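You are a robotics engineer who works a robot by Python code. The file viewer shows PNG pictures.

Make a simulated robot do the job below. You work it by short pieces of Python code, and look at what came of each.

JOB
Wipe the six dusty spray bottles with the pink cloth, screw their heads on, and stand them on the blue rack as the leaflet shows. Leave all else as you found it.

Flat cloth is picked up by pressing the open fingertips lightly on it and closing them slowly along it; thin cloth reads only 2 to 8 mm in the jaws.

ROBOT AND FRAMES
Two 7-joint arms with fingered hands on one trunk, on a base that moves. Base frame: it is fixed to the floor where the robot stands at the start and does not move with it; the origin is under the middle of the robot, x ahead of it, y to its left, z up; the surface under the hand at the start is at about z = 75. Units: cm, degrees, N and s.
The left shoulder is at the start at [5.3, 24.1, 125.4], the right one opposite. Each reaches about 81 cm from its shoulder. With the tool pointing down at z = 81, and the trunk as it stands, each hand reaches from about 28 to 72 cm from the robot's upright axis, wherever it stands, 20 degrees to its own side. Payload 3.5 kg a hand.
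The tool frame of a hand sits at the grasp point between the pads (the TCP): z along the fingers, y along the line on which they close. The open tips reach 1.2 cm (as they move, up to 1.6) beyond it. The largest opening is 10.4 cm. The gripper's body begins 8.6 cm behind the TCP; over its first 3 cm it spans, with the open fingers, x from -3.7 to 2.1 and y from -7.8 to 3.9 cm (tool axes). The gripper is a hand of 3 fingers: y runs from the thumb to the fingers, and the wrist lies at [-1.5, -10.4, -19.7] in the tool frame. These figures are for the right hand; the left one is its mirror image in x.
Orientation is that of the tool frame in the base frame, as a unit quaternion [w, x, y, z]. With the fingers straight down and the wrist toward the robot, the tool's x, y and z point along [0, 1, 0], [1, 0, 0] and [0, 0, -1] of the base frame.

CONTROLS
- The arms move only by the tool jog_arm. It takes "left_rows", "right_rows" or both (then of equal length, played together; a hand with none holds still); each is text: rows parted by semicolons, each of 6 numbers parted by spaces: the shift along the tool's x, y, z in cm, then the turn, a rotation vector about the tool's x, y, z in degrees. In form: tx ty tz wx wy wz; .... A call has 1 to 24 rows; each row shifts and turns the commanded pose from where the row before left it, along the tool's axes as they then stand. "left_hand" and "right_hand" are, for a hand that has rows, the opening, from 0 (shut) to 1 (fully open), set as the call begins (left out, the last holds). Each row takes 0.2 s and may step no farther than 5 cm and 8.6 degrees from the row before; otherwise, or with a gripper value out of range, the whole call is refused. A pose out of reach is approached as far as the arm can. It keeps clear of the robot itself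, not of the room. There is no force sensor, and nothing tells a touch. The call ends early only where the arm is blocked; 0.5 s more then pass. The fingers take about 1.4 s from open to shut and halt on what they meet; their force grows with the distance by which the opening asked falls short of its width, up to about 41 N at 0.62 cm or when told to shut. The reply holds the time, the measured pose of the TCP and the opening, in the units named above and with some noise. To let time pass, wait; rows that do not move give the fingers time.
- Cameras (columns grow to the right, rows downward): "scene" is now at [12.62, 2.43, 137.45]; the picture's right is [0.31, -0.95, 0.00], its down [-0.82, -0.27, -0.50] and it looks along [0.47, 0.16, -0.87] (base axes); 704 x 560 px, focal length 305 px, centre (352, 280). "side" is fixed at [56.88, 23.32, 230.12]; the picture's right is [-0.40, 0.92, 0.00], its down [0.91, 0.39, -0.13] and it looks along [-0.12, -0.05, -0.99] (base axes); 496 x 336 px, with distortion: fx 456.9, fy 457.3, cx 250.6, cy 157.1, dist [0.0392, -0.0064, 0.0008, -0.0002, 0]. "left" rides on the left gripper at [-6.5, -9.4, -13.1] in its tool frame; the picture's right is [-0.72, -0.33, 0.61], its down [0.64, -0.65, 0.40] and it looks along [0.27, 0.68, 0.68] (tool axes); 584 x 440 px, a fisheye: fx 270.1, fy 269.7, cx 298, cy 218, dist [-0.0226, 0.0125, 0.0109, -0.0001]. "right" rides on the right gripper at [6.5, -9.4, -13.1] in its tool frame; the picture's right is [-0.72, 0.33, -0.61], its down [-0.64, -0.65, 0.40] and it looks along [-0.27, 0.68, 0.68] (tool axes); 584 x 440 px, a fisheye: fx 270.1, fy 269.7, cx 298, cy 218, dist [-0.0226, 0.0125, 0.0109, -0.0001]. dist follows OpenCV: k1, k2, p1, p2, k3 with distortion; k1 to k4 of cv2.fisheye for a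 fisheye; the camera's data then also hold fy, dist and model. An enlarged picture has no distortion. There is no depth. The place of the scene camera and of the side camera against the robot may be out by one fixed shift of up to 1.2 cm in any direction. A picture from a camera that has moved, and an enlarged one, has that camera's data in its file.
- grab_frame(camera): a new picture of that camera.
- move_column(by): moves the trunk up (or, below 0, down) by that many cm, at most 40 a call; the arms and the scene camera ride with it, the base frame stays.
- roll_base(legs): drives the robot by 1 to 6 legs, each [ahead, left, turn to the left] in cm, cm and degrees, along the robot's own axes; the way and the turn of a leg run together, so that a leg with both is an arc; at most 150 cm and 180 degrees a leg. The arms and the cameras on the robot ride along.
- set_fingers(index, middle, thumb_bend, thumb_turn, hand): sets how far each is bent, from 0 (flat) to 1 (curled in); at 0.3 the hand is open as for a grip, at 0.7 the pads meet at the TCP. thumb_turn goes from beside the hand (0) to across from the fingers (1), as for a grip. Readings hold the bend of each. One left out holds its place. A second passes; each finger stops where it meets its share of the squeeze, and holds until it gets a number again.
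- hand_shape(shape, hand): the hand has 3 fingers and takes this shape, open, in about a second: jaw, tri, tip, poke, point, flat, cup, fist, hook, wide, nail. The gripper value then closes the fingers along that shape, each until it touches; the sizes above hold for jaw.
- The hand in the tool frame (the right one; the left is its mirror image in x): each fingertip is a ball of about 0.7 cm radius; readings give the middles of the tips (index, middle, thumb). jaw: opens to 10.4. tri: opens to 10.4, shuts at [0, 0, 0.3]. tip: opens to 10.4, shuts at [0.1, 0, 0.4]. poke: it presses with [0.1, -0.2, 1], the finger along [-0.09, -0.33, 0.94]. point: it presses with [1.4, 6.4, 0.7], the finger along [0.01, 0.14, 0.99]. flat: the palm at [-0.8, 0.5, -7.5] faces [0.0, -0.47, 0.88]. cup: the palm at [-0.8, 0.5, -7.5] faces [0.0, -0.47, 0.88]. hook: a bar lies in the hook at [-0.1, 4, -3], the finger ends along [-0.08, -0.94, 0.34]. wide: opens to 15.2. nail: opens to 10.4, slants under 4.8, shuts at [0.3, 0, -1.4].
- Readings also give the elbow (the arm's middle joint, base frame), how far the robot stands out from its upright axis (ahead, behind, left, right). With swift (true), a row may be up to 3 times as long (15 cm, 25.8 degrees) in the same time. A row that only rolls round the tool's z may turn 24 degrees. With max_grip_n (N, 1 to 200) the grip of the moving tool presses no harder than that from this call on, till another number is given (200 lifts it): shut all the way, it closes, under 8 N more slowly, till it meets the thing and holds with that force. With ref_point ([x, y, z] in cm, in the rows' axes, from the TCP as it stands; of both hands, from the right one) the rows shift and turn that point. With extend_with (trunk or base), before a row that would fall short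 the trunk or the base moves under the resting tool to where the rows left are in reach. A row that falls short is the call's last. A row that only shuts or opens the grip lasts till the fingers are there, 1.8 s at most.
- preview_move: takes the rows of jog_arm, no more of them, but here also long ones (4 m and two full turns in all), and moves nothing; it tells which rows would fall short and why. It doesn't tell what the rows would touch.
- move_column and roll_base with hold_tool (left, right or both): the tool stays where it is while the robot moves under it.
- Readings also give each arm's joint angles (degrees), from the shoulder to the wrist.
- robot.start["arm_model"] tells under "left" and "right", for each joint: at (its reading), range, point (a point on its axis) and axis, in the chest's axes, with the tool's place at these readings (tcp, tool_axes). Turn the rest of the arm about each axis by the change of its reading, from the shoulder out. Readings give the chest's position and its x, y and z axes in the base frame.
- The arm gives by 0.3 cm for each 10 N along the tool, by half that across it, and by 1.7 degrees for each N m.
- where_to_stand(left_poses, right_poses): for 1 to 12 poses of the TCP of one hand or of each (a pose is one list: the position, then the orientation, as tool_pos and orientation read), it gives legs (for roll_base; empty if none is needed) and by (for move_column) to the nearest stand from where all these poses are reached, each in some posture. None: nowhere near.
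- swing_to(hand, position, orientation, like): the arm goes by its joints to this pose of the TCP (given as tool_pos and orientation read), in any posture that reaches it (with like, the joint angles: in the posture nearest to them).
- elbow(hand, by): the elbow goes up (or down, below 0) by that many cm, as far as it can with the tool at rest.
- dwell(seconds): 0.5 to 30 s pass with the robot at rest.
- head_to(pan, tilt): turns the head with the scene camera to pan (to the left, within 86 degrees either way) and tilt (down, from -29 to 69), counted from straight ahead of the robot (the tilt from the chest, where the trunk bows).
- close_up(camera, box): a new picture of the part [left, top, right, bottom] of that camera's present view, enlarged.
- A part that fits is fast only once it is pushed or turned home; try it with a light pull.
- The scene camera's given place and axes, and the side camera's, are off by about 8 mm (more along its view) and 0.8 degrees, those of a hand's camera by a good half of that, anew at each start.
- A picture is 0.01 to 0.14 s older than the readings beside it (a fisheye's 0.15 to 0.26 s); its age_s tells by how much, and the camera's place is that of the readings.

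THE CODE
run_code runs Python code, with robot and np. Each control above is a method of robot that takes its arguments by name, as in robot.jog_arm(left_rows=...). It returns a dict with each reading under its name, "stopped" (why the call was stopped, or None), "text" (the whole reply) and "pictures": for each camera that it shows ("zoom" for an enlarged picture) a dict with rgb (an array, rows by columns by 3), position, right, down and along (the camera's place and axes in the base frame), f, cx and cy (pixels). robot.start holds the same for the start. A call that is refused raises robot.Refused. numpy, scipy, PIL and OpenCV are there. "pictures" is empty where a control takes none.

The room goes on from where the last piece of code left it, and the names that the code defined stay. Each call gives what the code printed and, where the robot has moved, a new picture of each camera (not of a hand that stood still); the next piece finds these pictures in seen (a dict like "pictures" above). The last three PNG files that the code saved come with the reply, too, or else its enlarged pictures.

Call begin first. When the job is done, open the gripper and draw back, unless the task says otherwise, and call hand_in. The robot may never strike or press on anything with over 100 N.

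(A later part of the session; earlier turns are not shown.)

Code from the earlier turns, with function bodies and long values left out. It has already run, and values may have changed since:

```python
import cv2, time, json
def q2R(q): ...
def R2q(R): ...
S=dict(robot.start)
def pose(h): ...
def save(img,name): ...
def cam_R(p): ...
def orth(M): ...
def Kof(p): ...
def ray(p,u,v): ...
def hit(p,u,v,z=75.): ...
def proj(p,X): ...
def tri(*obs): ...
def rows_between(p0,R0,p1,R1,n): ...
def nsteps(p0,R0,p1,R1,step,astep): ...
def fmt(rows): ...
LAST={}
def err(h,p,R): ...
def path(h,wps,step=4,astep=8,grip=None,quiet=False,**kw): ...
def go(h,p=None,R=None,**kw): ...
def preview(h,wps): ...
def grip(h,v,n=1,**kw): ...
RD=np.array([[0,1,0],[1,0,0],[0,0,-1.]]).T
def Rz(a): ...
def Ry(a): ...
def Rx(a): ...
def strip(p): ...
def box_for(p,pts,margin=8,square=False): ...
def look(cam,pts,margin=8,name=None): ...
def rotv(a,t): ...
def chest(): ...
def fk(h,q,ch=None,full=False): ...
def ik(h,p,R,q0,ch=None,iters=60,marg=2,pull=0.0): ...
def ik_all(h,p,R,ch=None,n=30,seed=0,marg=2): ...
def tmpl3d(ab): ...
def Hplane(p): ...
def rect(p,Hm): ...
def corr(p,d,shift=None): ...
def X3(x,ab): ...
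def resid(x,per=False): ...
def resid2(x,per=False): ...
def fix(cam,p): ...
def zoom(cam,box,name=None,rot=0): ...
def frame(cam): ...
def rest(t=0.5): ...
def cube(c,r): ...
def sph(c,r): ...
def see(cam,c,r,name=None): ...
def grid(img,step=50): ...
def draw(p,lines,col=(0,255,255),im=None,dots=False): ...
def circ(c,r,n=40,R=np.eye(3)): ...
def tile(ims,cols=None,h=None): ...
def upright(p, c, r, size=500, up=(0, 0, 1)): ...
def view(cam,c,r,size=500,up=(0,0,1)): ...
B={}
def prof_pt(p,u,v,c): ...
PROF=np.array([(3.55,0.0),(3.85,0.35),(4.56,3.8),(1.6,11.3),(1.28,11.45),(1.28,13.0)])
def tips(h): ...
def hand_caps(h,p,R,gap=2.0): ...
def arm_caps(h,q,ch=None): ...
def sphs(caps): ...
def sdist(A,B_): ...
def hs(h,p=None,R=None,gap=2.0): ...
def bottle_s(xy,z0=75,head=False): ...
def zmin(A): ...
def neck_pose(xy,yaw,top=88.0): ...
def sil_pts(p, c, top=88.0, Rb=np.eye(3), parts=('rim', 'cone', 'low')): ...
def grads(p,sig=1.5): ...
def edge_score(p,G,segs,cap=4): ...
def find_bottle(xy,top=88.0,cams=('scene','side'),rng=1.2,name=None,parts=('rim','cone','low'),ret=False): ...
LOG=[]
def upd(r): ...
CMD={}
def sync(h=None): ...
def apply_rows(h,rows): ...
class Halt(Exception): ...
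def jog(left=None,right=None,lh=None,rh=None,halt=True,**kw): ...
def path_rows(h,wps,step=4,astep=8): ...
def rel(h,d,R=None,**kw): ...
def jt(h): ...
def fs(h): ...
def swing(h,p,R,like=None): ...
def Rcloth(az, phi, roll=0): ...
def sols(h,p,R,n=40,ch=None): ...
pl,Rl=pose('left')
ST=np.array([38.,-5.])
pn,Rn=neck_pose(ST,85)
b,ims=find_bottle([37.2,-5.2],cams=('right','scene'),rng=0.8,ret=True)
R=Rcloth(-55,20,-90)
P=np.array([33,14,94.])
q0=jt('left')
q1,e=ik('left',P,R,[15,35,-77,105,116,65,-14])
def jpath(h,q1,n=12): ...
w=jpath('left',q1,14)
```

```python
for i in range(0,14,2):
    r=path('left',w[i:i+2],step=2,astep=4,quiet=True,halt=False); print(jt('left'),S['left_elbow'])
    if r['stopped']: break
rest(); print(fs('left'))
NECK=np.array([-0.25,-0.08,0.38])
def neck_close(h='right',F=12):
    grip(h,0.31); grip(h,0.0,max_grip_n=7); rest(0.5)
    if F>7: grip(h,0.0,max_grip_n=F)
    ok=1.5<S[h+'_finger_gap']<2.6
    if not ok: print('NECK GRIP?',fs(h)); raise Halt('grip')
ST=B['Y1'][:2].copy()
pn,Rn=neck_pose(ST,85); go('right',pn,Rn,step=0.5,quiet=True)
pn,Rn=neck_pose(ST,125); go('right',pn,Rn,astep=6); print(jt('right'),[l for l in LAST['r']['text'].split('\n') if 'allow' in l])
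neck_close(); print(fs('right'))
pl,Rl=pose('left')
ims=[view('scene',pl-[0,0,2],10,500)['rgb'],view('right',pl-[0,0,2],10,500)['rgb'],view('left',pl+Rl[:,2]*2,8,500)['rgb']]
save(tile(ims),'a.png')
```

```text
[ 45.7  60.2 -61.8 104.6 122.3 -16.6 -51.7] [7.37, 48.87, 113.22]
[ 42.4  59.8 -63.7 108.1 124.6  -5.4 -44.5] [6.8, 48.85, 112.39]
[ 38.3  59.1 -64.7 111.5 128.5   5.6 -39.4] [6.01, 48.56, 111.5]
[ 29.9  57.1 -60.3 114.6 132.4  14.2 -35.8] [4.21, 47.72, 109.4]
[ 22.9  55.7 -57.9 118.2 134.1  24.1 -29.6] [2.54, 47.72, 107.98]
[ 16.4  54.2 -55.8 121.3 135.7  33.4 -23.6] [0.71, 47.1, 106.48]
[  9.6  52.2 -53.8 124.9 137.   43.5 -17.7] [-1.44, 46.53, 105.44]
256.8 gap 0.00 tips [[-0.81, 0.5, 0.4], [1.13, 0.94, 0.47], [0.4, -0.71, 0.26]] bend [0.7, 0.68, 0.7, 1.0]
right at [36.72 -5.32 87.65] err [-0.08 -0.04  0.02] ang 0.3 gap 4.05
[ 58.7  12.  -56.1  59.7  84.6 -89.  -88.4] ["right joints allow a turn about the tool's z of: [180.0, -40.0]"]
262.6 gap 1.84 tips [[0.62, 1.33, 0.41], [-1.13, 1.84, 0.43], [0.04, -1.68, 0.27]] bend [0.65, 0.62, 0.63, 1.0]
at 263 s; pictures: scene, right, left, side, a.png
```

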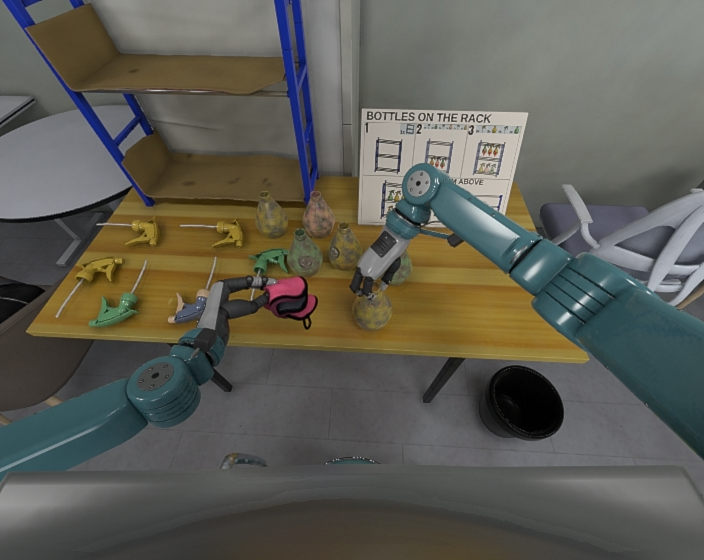

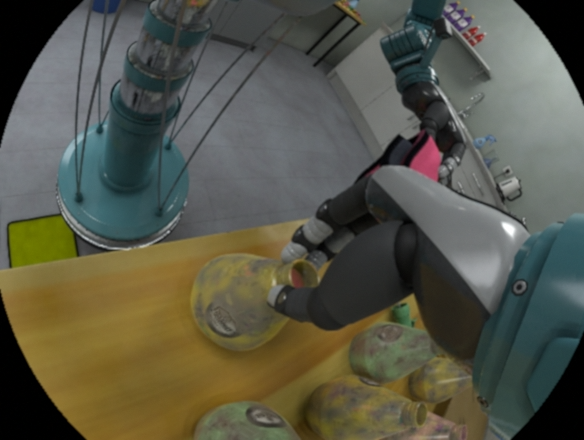

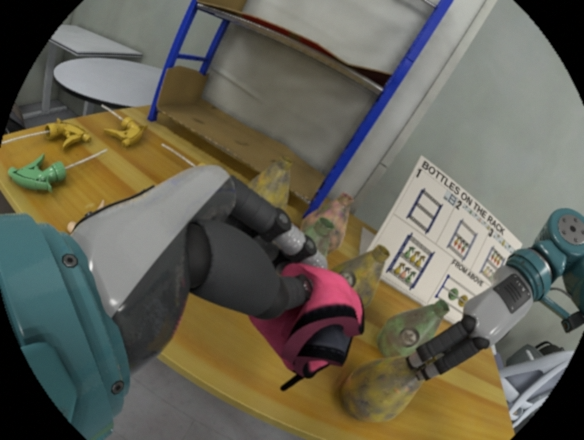

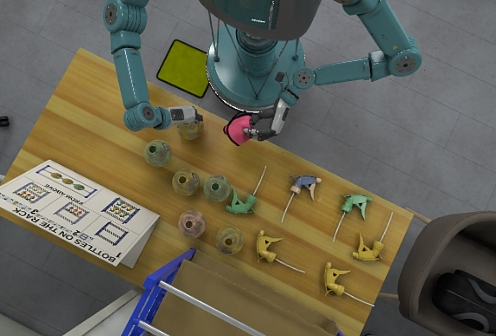

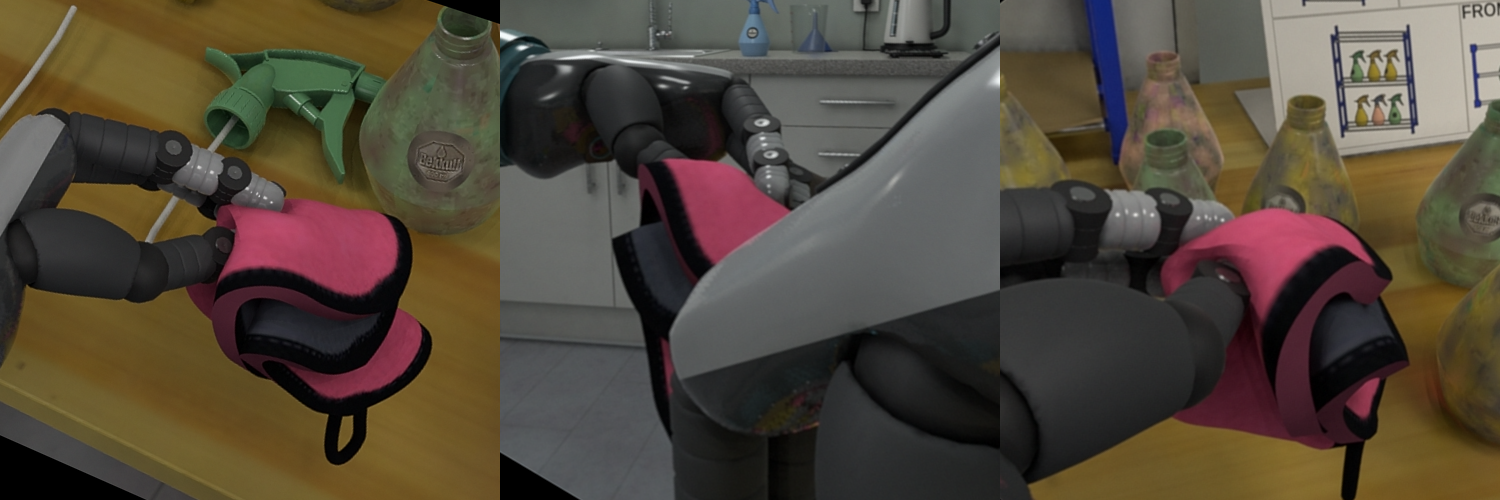

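```python
AZ=-55; U=np.array([np.cos(np.radians(AZ)),np.sin(np.radians(AZ)),0]); RW=Rcloth(AZ,20,-90)
def rad(z): return float(np.interp(z,PROF[:,1],PROF[:,0]))
def wpos(z,d): return np.r_[ST,75+z]-U*(rad(z)+d)
go('left',wpos(9,12),RW,step=2.5,astep=4); go('left',wpos(7,10),RW,step=2); rest()
before=view('left',[*ST,82],9,500); beforeS=view('scene',[*ST,82],9,500)
ims=[]
for d in(5.5,3.5,2.2):
    go('left',wpos(7,d),RW,step=0.8); rest(); ims.append(view('scene',np.r_[ST,82]-U*3,10,500)['rgb']); print(fs('right'))
save(tile(ims+[view('left',np.r_[ST,82]-U*3,10,500)['rgb'],view('right',np.r_[ST,82]-U*3,10,500)['rgb'],before['rgb']],3),'a.png')
```

```text
left at [28.65  6.74 84.17] err [-0.08  0.06  0.17] ang 0.2 gap 0.0
left at [29.4   5.64 81.99] err [-0.02 -0.05 -0.01] ang 0.2 gap 0.0
left at [31.82  2.13 82.09] err [-0.18  0.12  0.09] ang 0.2 gap 0.0
269.1 gap 1.85 tips [[0.62, 1.33, 0.41], [-1.06, 1.8, 0.38], [0.04, -1.68, 0.27]] bend [0.65, 0.62, 0.63, 1.0]
left at [33.23  0.42 82.09] err [0.08 0.05 0.09] ang 0.2 gap 0.0
271.0 gap 1.85 tips [[0.62, 1.33, 0.41], [-1.06, 1.8, 0.38], [0.04, -1.68, 0.27]] bend [0.65, 0.62, 0.63, 1.0]
left at [33.82 -0.56 82.1 ] err [-0.08  0.14  0.1 ] ang 0.1 gap 0.0
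272.9 gap 1.71 tips [[0.56, 1.15, 0.38], [-1.08, 1.74, 0.33], [0.04, -1.68, 0.27]] bend [0.66, 0.63, 0.63, 1.0]
at 274 s; pictures: scene, left, side, a.png
```

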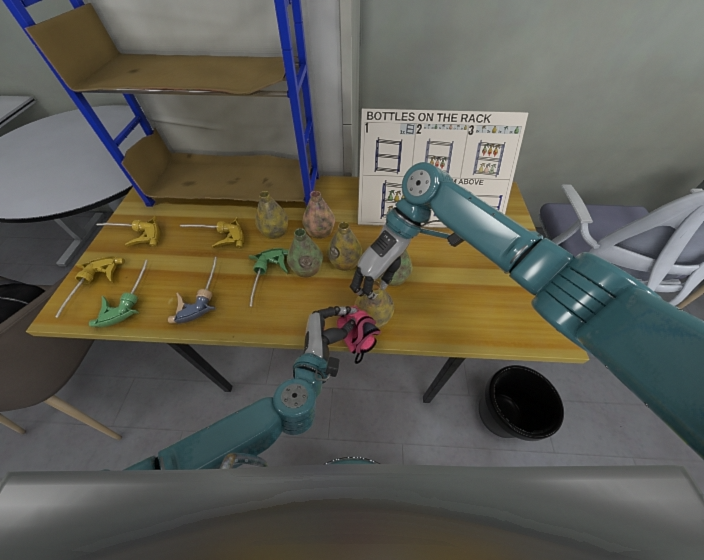

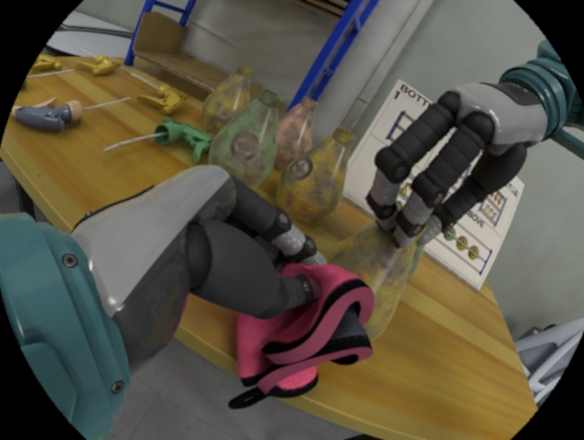

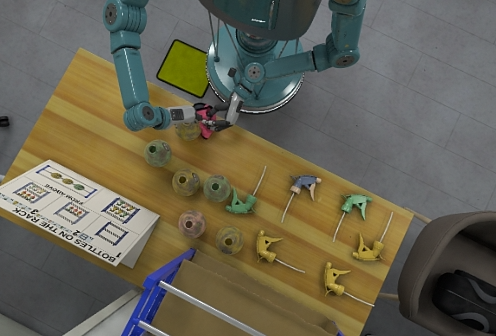

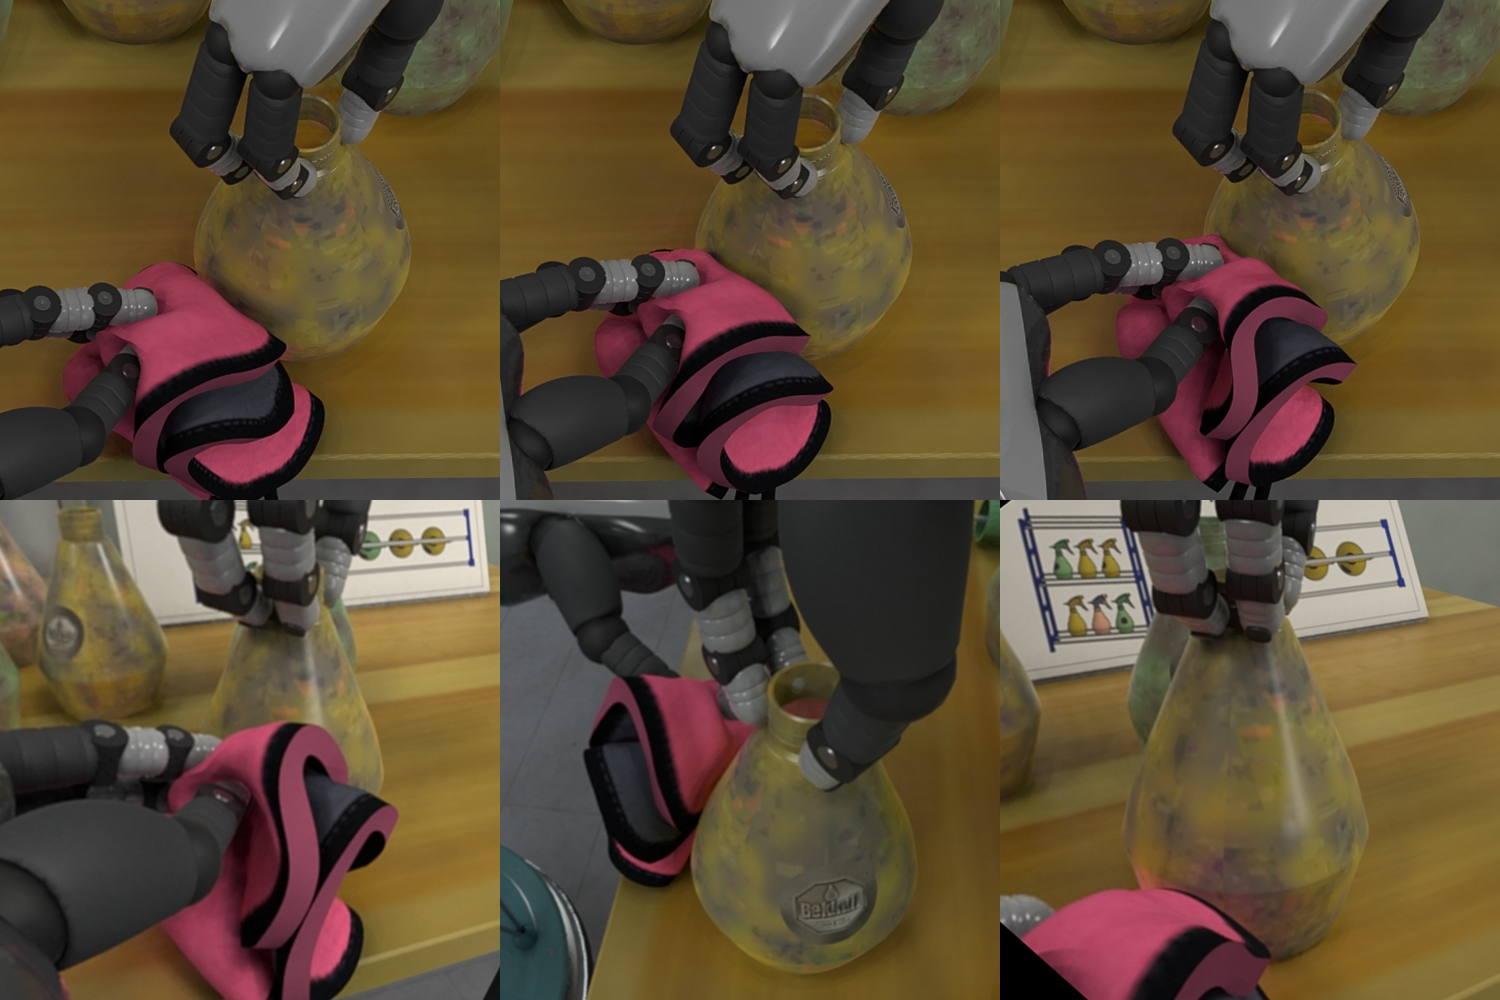

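```python
def spin(y0,y1,astep=8,top=88.0,**kw):
    n=max(1,int(np.ceil(abs(y1-y0)/astep))); 
    return path('right',[neck_pose(ST,y0+(y1-y0)*i/n,top) for i in range(1,n+1)],astep=8.5,quiet=True,**kw)
spin(125,155); print(fs('right')); spin(155,95); print(fs('right')); spin(95,155); print(fs('right')); spin(155,125); print(fs('right'),fs('left'))
rest(); mid=view('scene',np.r_[ST,82]-U*3,10,500)
go('left',wpos(7,10),RW,step=2); rest()
after=view('left',[*ST,82],9,500); afterS=view('scene',[*ST,82],9,500)
save(tile([before['rgb'],after['rgb'],mid['rgb'],beforeS['rgb'],afterS['rgb']],3),'a.png')
```

```text
277.3 gap 1.69 tips [[0.55, 1.33, 0.47], [-1.12, 1.59, 0.38], [0.22, -1.75, 0.26]] bend [0.66, 0.63, 0.63, 1.0]
279.4 gap 1.74 tips [[0.55, 1.21, 0.32], [-1.08, 1.69, 0.44], [-0.16, -1.74, 0.2]] bend [0.68, 0.62, 0.64, 1.0]
281.6 gap 1.58 tips [[0.58, 1.04, 0.34], [-1.19, 1.65, 0.32], [0.23, -1.5, 0.22]] bend [0.7, 0.63, 0.64, 1.0]
282.7 gap 1.45 tips [[0.49, 0.31, 0.14], [-1.07, 1.73, 0.37], [-0.17, -1.4, 0.34]] bend [0.72, 0.62, 0.65, 1.0] 282.7 gap 0.00 tips [[-0.81, 0.5, 0.4], [1.13, 0.94, 0.47], [0.4, -0.71, 0.26]] bend [0.7, 0.68, 0.7, 1.0]
left at [29.43  5.7  81.94] err [ 0.01  0.01 -0.06] ang 0.2 gap 0.0
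at 285 s; pictures: scene, right, left, side, a.png
```

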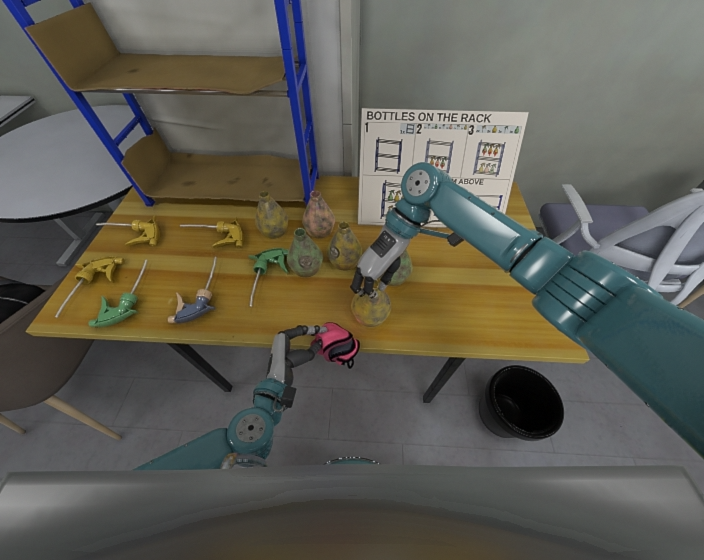

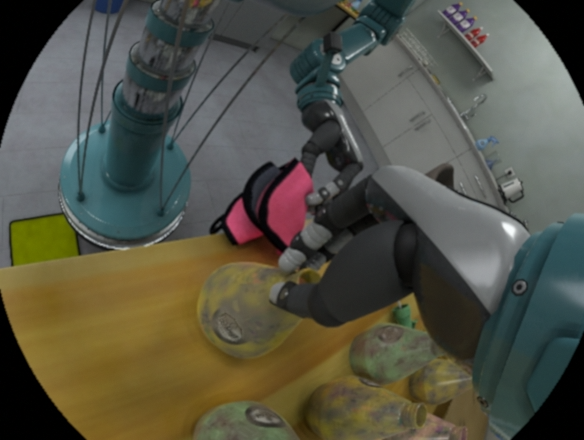

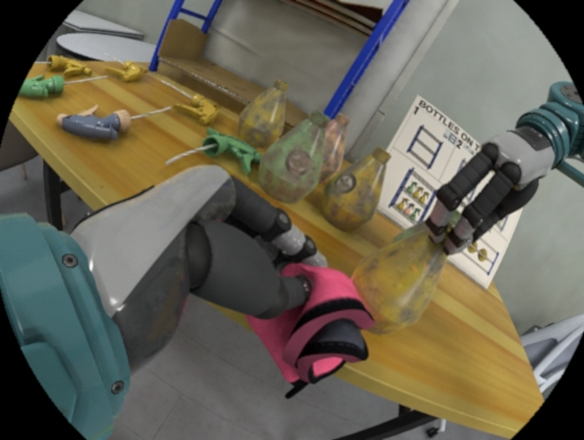

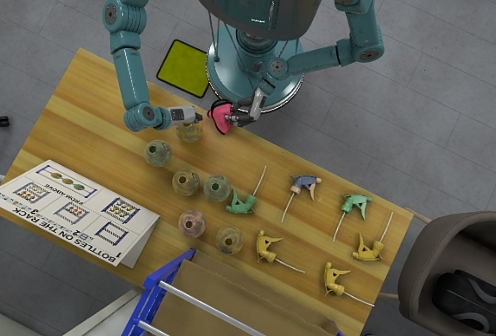

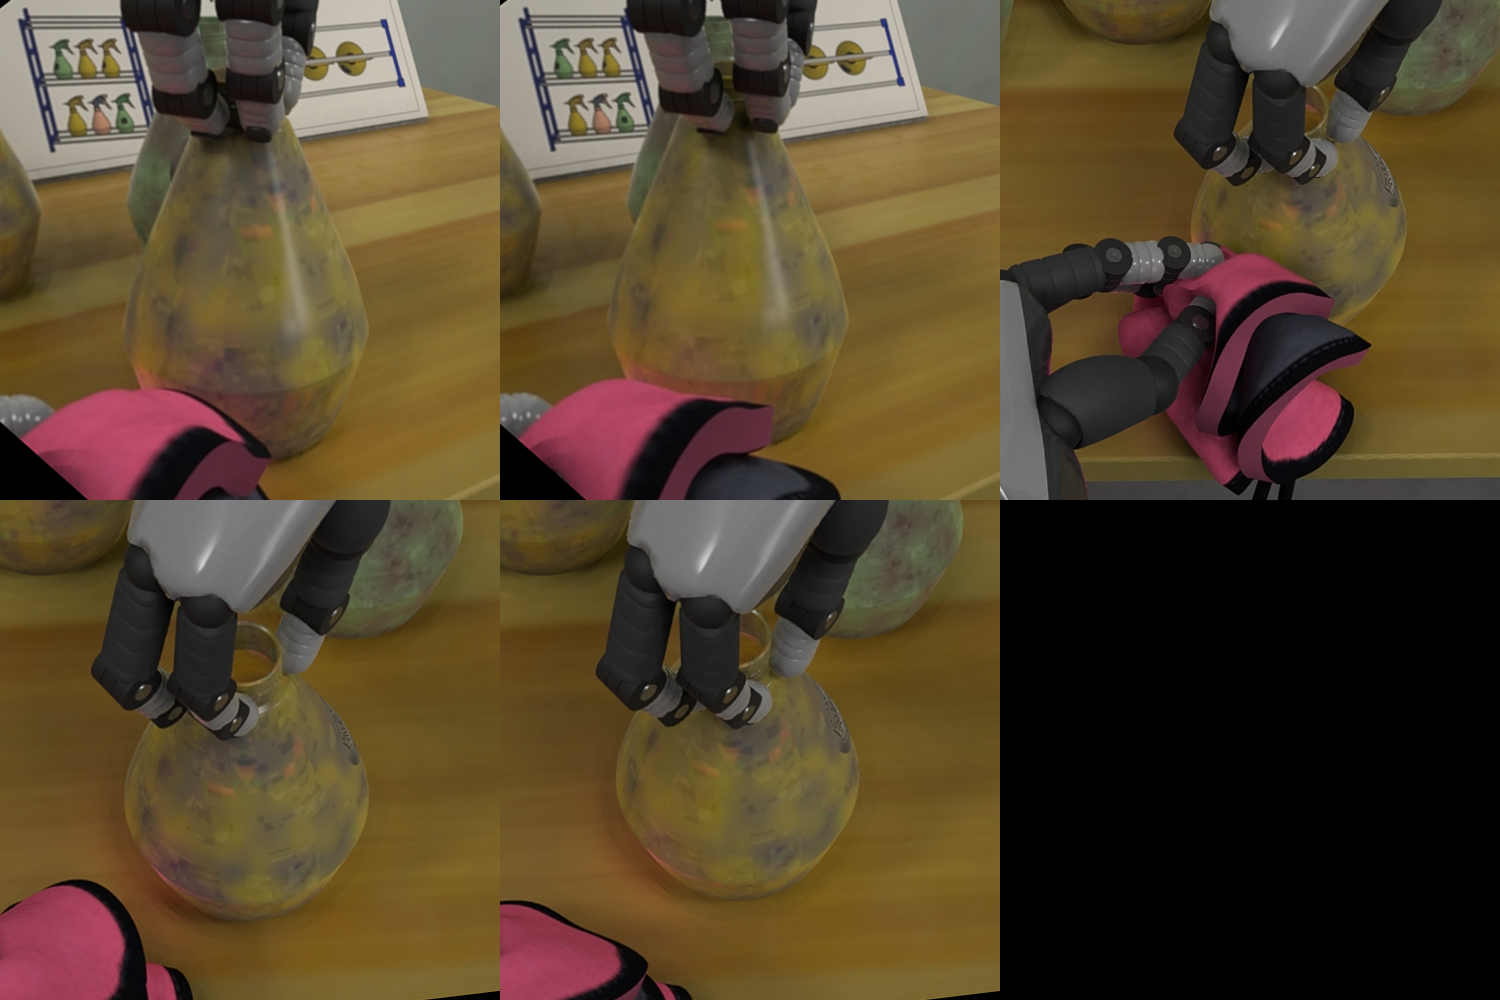

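```python
grip('right',0.25); grip('right',0.4); rest(1)
b,ims=find_bottle(ST,cams=('right','scene','left'),rng=1.2,ret=True); print(b); B['Y1']=b; ST=b[:2].copy()
pn,Rn=neck_pose(ST,125); go('right',pn,Rn,step=0.5)
for v in(0.3,0.25,0.21,0.175):
    grip('right',v,max_grip_n=25); rest(); print(v,fs('right'))
v1=view('right',b-[0,0,1],5,500); ims.append(draw(v1,sil_pts(v1,b)))
save(tile(ims,2,500),'a.png')
```

```text
[38.15 -4.75 88.  ]
right at [37.85 -4.78 87.5 ] err [-0.05  0.05 -0.13] ang 0.2 gap 3.98
0.3 290.7 gap 3.22 tips [[0.61, 2.36, 0.37], [-1.12, 2.29, 0.52], [-0.01, -2.36, 0.27]] bend [0.58, 0.58, 0.58, 1.0]
0.25 292.1 gap 2.32 tips [[0.59, 1.7, 0.37], [-1.14, 1.93, 0.35], [-0.03, -1.74, 0.25]] bend [0.63, 0.61, 0.61, 1.0]
0.21 293.3 gap 2.06 tips [[0.63, 1.6, 0.43], [-1.12, 1.79, 0.36], [0.07, -1.78, 0.3]] bend [0.63, 0.61, 0.62, 1.0]
0.175 294.5 gap 2.08 tips [[0.63, 1.37, 0.27], [-1.1, 1.85, 0.41], [0.07, -1.61, 0.21]] bend [0.65, 0.61, 0.62, 1.0]
at 294 s; pictures: scene, right, side, a.png
```

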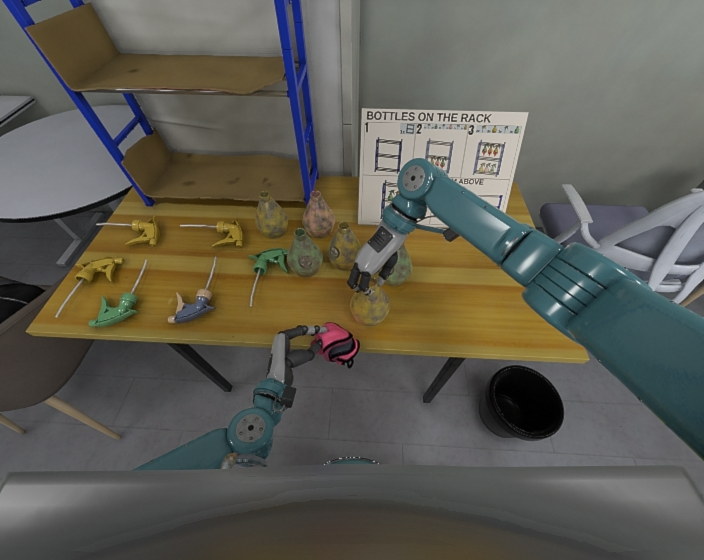

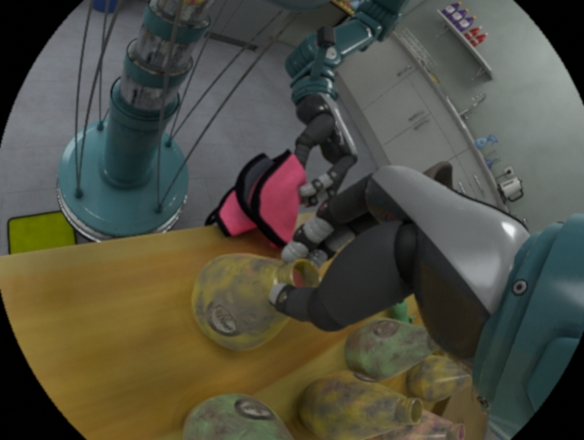

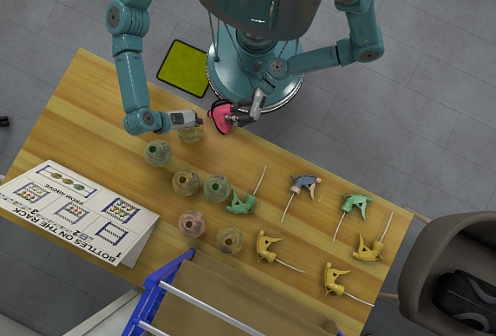

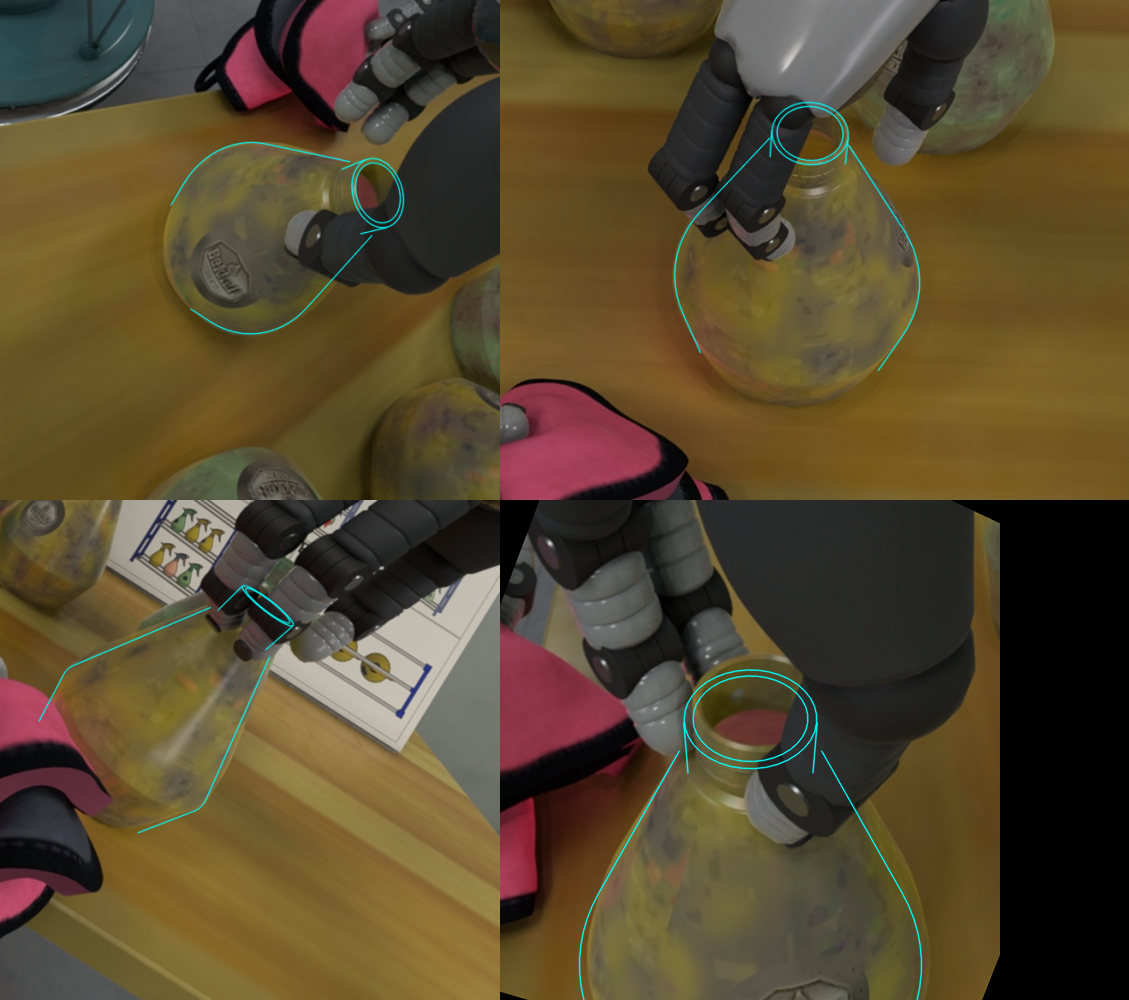

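```python
grip('right',0.26); grip('right',0.4); rest(1)
b,ims=find_bottle(ST,cams=('right','scene','left'),rng=0.8,ret=True); print(b); B['Y1']=b; ST=b[:2].copy()
NECK=np.array([-0.1,0.0,0.38])
pn,Rn=neck_pose(ST,125); go('right',pn,Rn,step=0.5)
grip('right',0.28,max_grip_n=16); rest(); print(fs('right'))
def setf(h,**k): r=upd(robot.set_fingers(hand=h,**k)); return r
setf('right',index=0.625,middle=0.625); rest(); print(fs('right'))
setf('right',thumb_bend=0.70,thumb_turn=1.0); print(fs('right')); rest(1); print(fs('right'))
v1=view('right',b-[0,0,1],5,500); ims.append(draw(v1,sil_pts(v1,b)))
save(tile(ims,2,500),'a.png')
```

```text
[38.4  -4.45 88.  ]
right at [38.28 -4.56 87.59] err [-0.04 -0.05 -0.04] ang 0.3 gap 4.1
299.8 gap 2.92 tips [[0.61, 2.14, 0.37], [-1.1, 2.19, 0.33], [-0.07, -2.24, 0.29]] bend [0.59, 0.59, 0.59, 1.0]
301.2 gap 2.52 tips [[0.56, 1.67, 0.4], [-1.11, 1.81, 0.42], [-0.01, -2.27, 0.24]] bend [0.62, 0.62, 0.59, 1.0]
302.3 gap 1.99 tips [[0.69, 1.89, 0.48], [-1.02, 2.02, 0.48], [-0.19, -1.51, 0.51]] bend [0.6, 0.59, 0.69, 1.0]
303.3 gap 1.99 tips [[0.76, 1.88, 0.44], [-1.02, 2.02, 0.48], [-0.19, -1.51, 0.51]] bend [0.6, 0.59, 0.7, 1.0]
at 303 s; pictures: scene, right, side, a.png
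```

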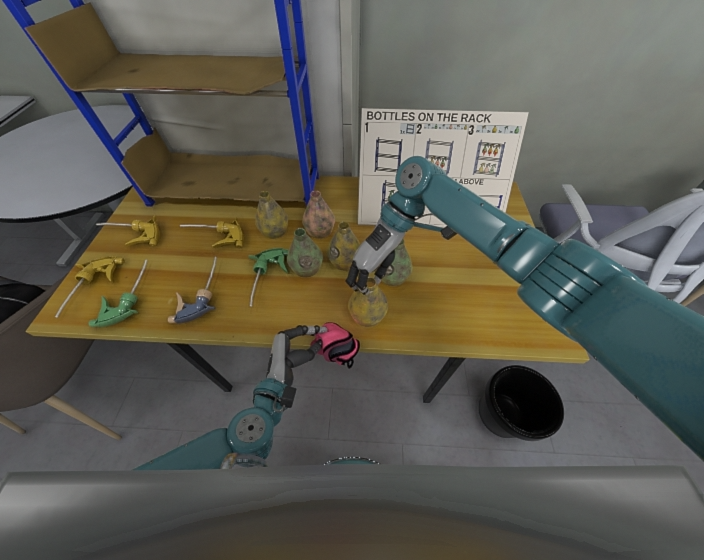

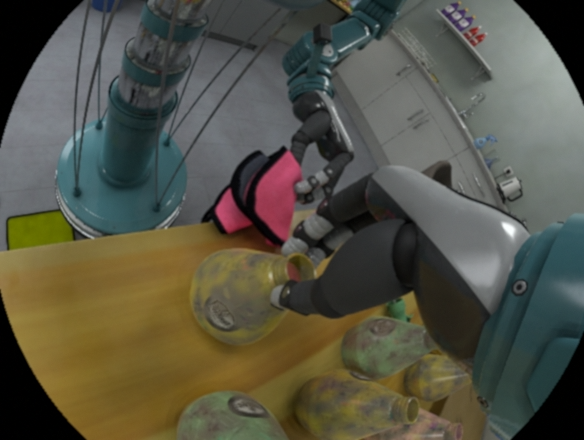

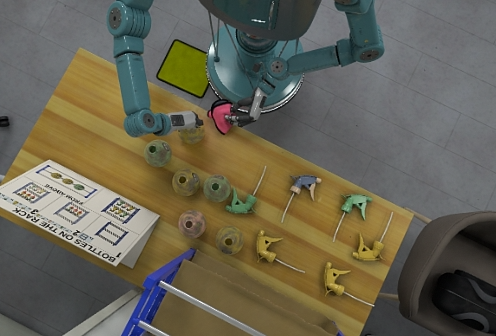

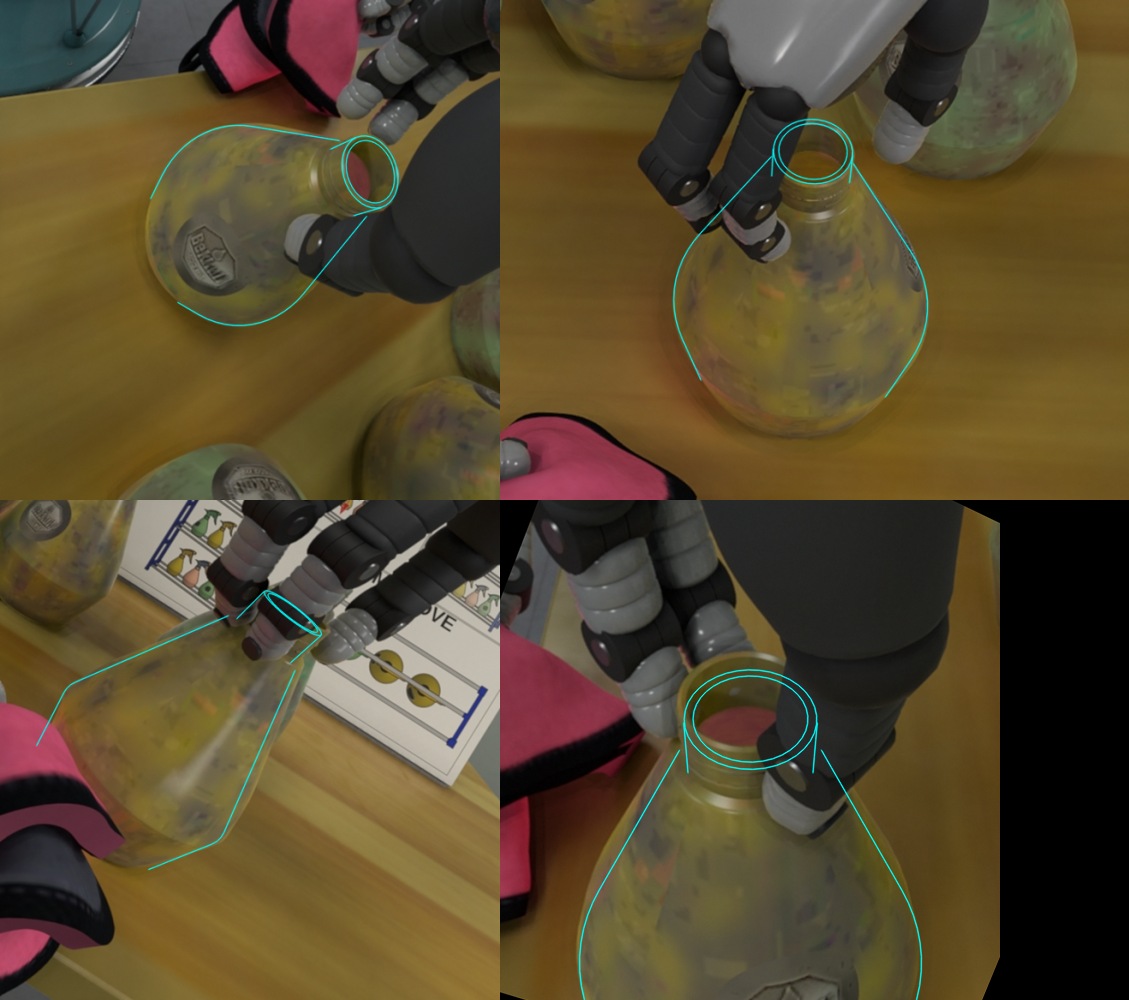

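```python
def both(wl,wr,**kw):
    rl=[];rr=[];pl,Rl=CMD['left'];pr,Rr=CMD['right']
    for (p1,R1),(p2,R2) in zip(wl,wr):
        n=max(nsteps(pl,Rl,p1,R1,4.8,8.4),nsteps(pr,Rr,p2,R2,4.8,8.4))
        rl+=rows_between(pl,Rl,p1,R1,n); rr+=rows_between(pr,Rr,p2,R2,n); pl,Rl,pr,Rr=p1,R1,p2,R2
    return jog(left=rl,right=rr,**kw)
HOLD={}
def hold_here():
    # right tool poses that turn the neck about the vertical through where it sits now
    p,R=CMD['right']; ft=np.array(S['right_fingertips']); 
    HOLD['off']=np.array([(ft[0,0]+ft[1,0])/2,((ft[0,1]+ft[1,1])/2+ft[2,1])/2+0.09,0.38]); HOLD['z']=p[2]
def turn_pose(yaw,xy=None):
    R=Rz(yaw)@RD; o=HOLD['off']*[1,1,0]; return np.r_[ST if xy is None else xy,HOLD['z']]-R@o,R
def tri_wave(lo,hi,n,per): 
    t=(np.arange(1,n+1)/per+0.25)%1; return lo+(hi-lo)*(1-np.abs(2*t-1))
hold_here(); print(HOLD)
go('right',*turn_pose(125),quiet=True)
go('left',wpos(7,2.2),RW,step=1.2)
t0=time.time()
n=24
for y0,y1 in[(125,160),(160,120),(120,80)]:
    both([(wpos(z,2.2),RW) for z in tri_wave(4.2,9.8,n,8)],[turn_pose(y) for y in np.linspace(y0,y1,n+1)[1:]]); print(fs('right'),fs('left'))
    if abs(S['right_fingertips'][0][1]-S['right_fingertips'][1][1])>0.6: break
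print(time.time()-t0)
rest(); mid=view('scene',np.r_[ST,82]-U*3,10,500)
go('left',wpos(7,10),RW,step=2); go('right',*turn_pose(125),astep=6); rest()
after=view('left',[*ST,82],9,500); afterS=view('scene',[*ST,82],9,500)
save(tile([before['rgb'],after['rgb'],mid['rgb'],beforeS['rgb'],afterS['rgb'],view('right',[*ST,82],9,500)['rgb']],3),'a.png')
```

```text
{'off': array([-0.13,  0.31,  0.38]), 'z': np.float64(87.63)}
left at [35.05  0.39 82.16] err [-0.2   0.34  0.16] ang 0.0 gap 0.0
311.3 gap 1.89 tips [[0.7, 1.88, 0.52], [-1.22, 2.08, 0.38], [-0.38, -1.3, 0.39]] bend [0.6, 0.59, 0.69, 1.0] 311.3 gap 0.00 tips [[-0.81, 0.5, 0.4], [1.13, 0.94, 0.47], [0.4, -0.71, 0.26]] bend [0.7, 0.68, 0.7, 1.0]
316.7 gap 1.84 tips [[0.57, 1.95, 0.4], [-1.19, 1.76, 0.29], [0.6, -1.36, 0.47]] bend [0.6, 0.63, 0.69, 0.98] 316.7 gap 0.00 tips [[-0.81, 0.5, 0.4], [1.13, 0.94, 0.47], [0.4, -0.71, 0.26]] bend [0.7, 0.68, 0.7, 1.0]
322.1 gap 1.72 tips [[0.52, 2.03, 0.31], [-1.52, 2.16, 0.29], [-0.31, -1.09, 0.3]] bend [0.6, 0.59, 0.7, 1.0] 322.1 gap 0.00 tips [[-0.81, 0.5, 0.4], [1.13, 0.94, 0.47], [0.4, -0.71, 0.26]] bend [0.7, 0.68, 0.7, 1.0]
164.9454526901245
left at [30.81  6.57 81.98] err [ 0.04  0.13 -0.02] ang 0.2 gap 0.0
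right at [38.01 -5.13 87.72] err [-0.46 -0.35  0.09] ang 3.4 gap 1.69
at 327 s; pictures: scene, right, left, side, a.png
```

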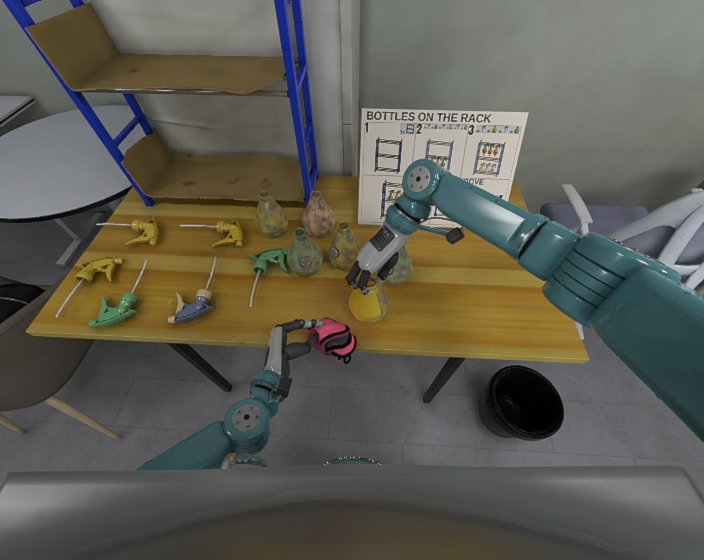

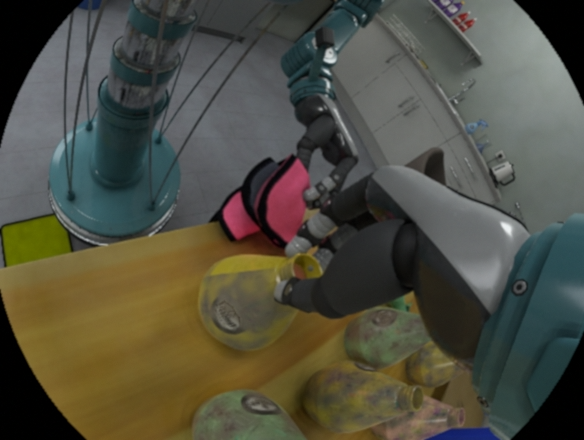

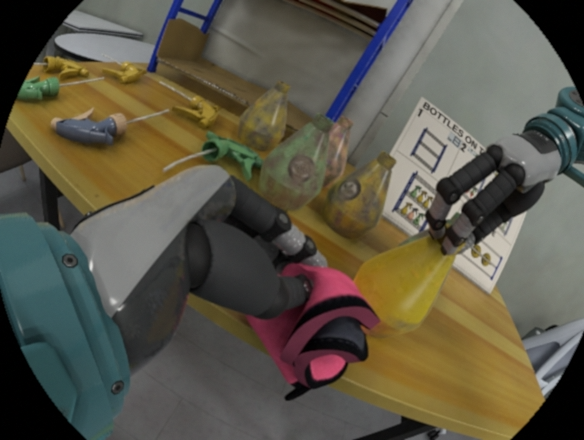

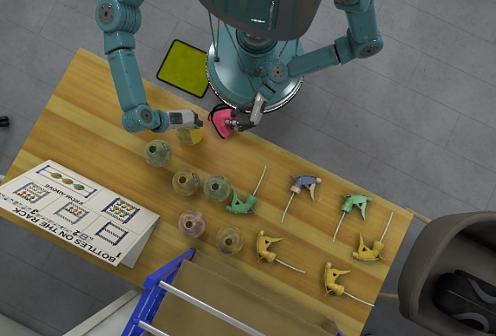

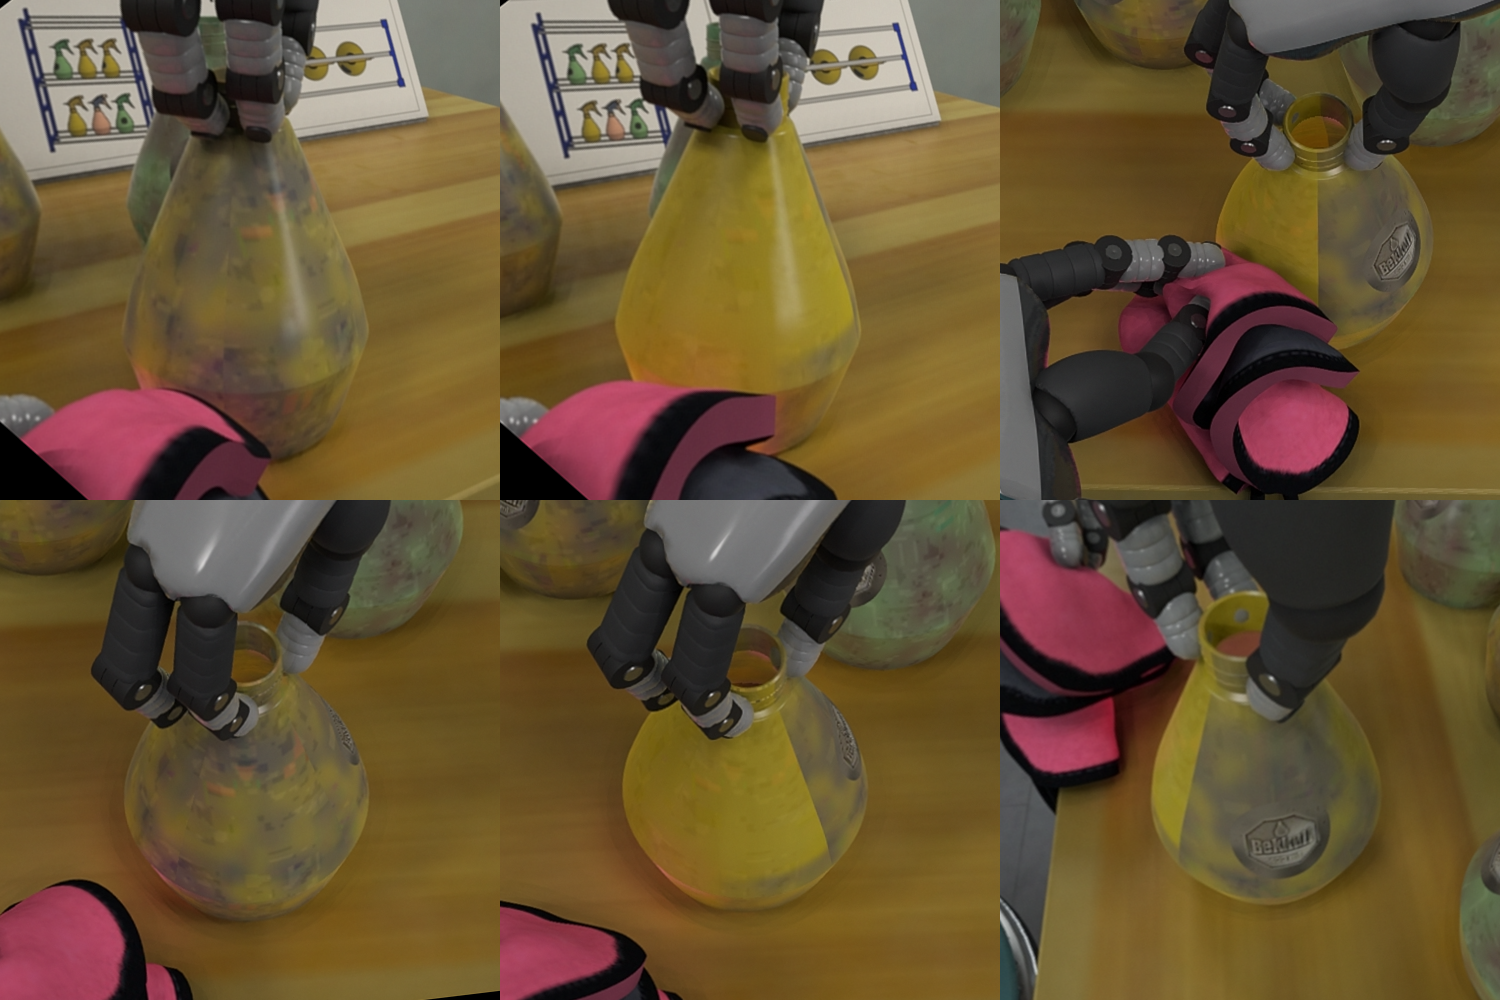

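```python
KNOWN=('time:','left_','right_','trunk travel','robot x','stands out','chest ','head pan','left joints allow','right joints allow')
_upd0=upd
def upd(r):
    _upd0(r)
    ex=[l for l in r['text'].split('\n') if l and not l.startswith(KNOWN)]
    r['extra']=ex
    if ex and not r['stopped']: print('NOTE:',ex)
    return r
for l in LOG[-7:]: print(l['time'],l['right_joint angles'],l['right_tool_pos'])
sync('right')
for y in range(-40,161,20):
    A=hs('right',*turn_pose(y)); print(y,[round(sdist(A,hs('left',wpos(z,2.2),RW,0)),1) for z in(3,7,9.8)],end='; ')
print(); print(preview('right',[turn_pose(y) for y in range(120,-41,-20)]))
```

```text
311.3 [75.7, -14.0, -73.8, 5.4, 91.7, -100.5, -138.1] [38.07, -4.84, 88.0]
316.7 [64.6, 15.7, -68.7, 60.6, 95.0, -78.3, -81.8] [37.95, -5.09, 87.92]
322.1 [56.6, 28.3, -67.4, 87.2, 73.8, -56.8, -29.8] [37.73, -5.03, 87.91]
322.7 [56.6, 28.2, -67.4, 87.1, 73.8, -56.9, -29.9] [37.75, -5.01, 87.92]
324.4 [56.6, 28.2, -67.4, 87.1, 73.8, -56.8, -29.9] [37.74, -5.0, 87.9]
326.5 [64.7, 13.7, -67.3, 57.1, 94.6, -81.7, -87.2] [38.01, -5.13, 87.72]
327.0 [64.6, 13.7, -67.3, 57.2, 94.5, -81.6, -87.0] [38.02, -5.14, 87.71]
-40 [8.3, 4.3, 1.4]; -20 [8.5, 4.6, 1.9]; 0 [8.8, 5.0, 2.4]; 20 [9.0, 5.2, 2.6]; 40 [8.7, 4.8, 2.1]; 60 [8.5, 4.5, 1.8]; 80 [8.4, 4.4, 1.6]; 100 [8.4, 4.4, 1.6]; 120 [8.5, 4.5, 1.7]; 140 [8.4, 4.3, 1.5]; 160 [8.3, 4.3, 1.5]; 
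every row is in reach
right fingertips at the last pose, as now bent (base frame): [[40.1, -5.0, 87.4], [38.9, -6.7, 87.4], [37.2, -3.6, 87.3]]
at 327 s; pictures: scene, side
```

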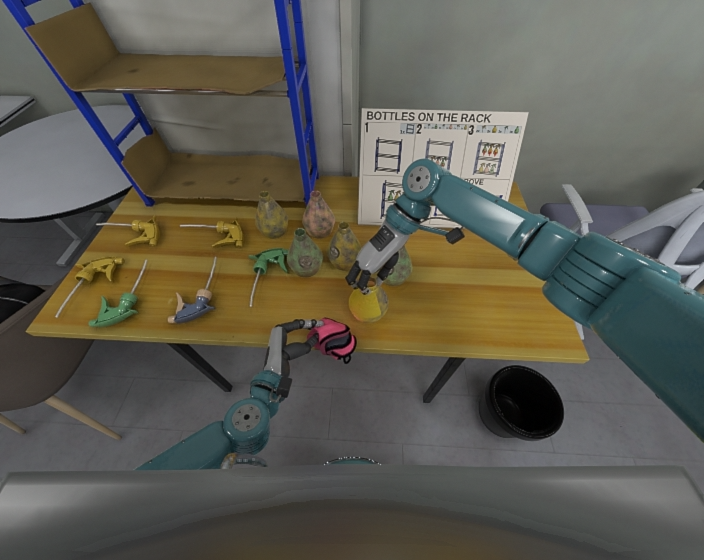

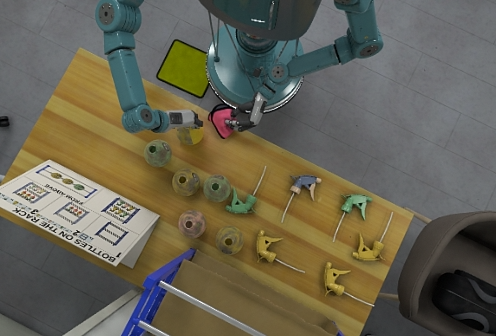

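```python
def check_neck():
    ft=np.array(S['right_fingertips'])
    if abs(ft[0,1]-ft[1,1])>0.75 or S['right_finger_gap']<1.3: print('neck slipping',fs('right')); return False
    return True
def rub(y0,y1,zlo=3.0,zhi=9.6,d=2.2,rate=2.5,per=8):
    n=int(round(abs(y1-y0)/rate/per))*per; n=max(n,per)
    zs=tri_wave(zlo,zhi,n,per); ys=np.linspace(y0,y1,n+1)[1:]
    go('left',wpos((zlo+zhi)/2,d),RW,step=1.5,quiet=True)
    for i in range(0,n,24):
        both([(wpos(z,d),RW) for z in zs[i:i+24]],[turn_pose(y) for y in ys[i:i+24]]); print('%.0f'%ys[min(i+23,n-1)],fs('right'))
        if not check_neck(): break
    go('left',wpos(6.5,9),RW,step=2,quiet=True)
    return ys[min(i+23,n-1)]
t0=time.time()
go('right',*turn_pose(90),astep=7)
y=rub(90,-35); rest(); print(time.time()-t0,jt('right'))
save(tile([view(c,[*ST,82],9,500)['rgb'] for c in('left','scene','right')]),'a.png')
```

```text
right at [38.18 -4.71 87.87] err [-0.09  0.05  0.24] ang 0.3 gap 1.68
28 335.5 gap 1.63 tips [[0.52, 2.03, 0.31], [-1.52, 2.16, 0.29], [-0.16, -1.03, 0.38]] bend [0.61, 0.59, 0.7, 1.0]
-35 340.8 gap 1.59 tips [[0.52, 2.03, 0.31], [-1.44, 2.26, 0.26], [-0.16, -1.03, 0.38]] bend [0.61, 0.59, 0.7, 1.0]
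136.1179177761078 [  42.1    2.6  -58.5   88.8   -5.1 -106.1   85.5]
at 343 s; pictures: scene, right, left, side, a.png
```

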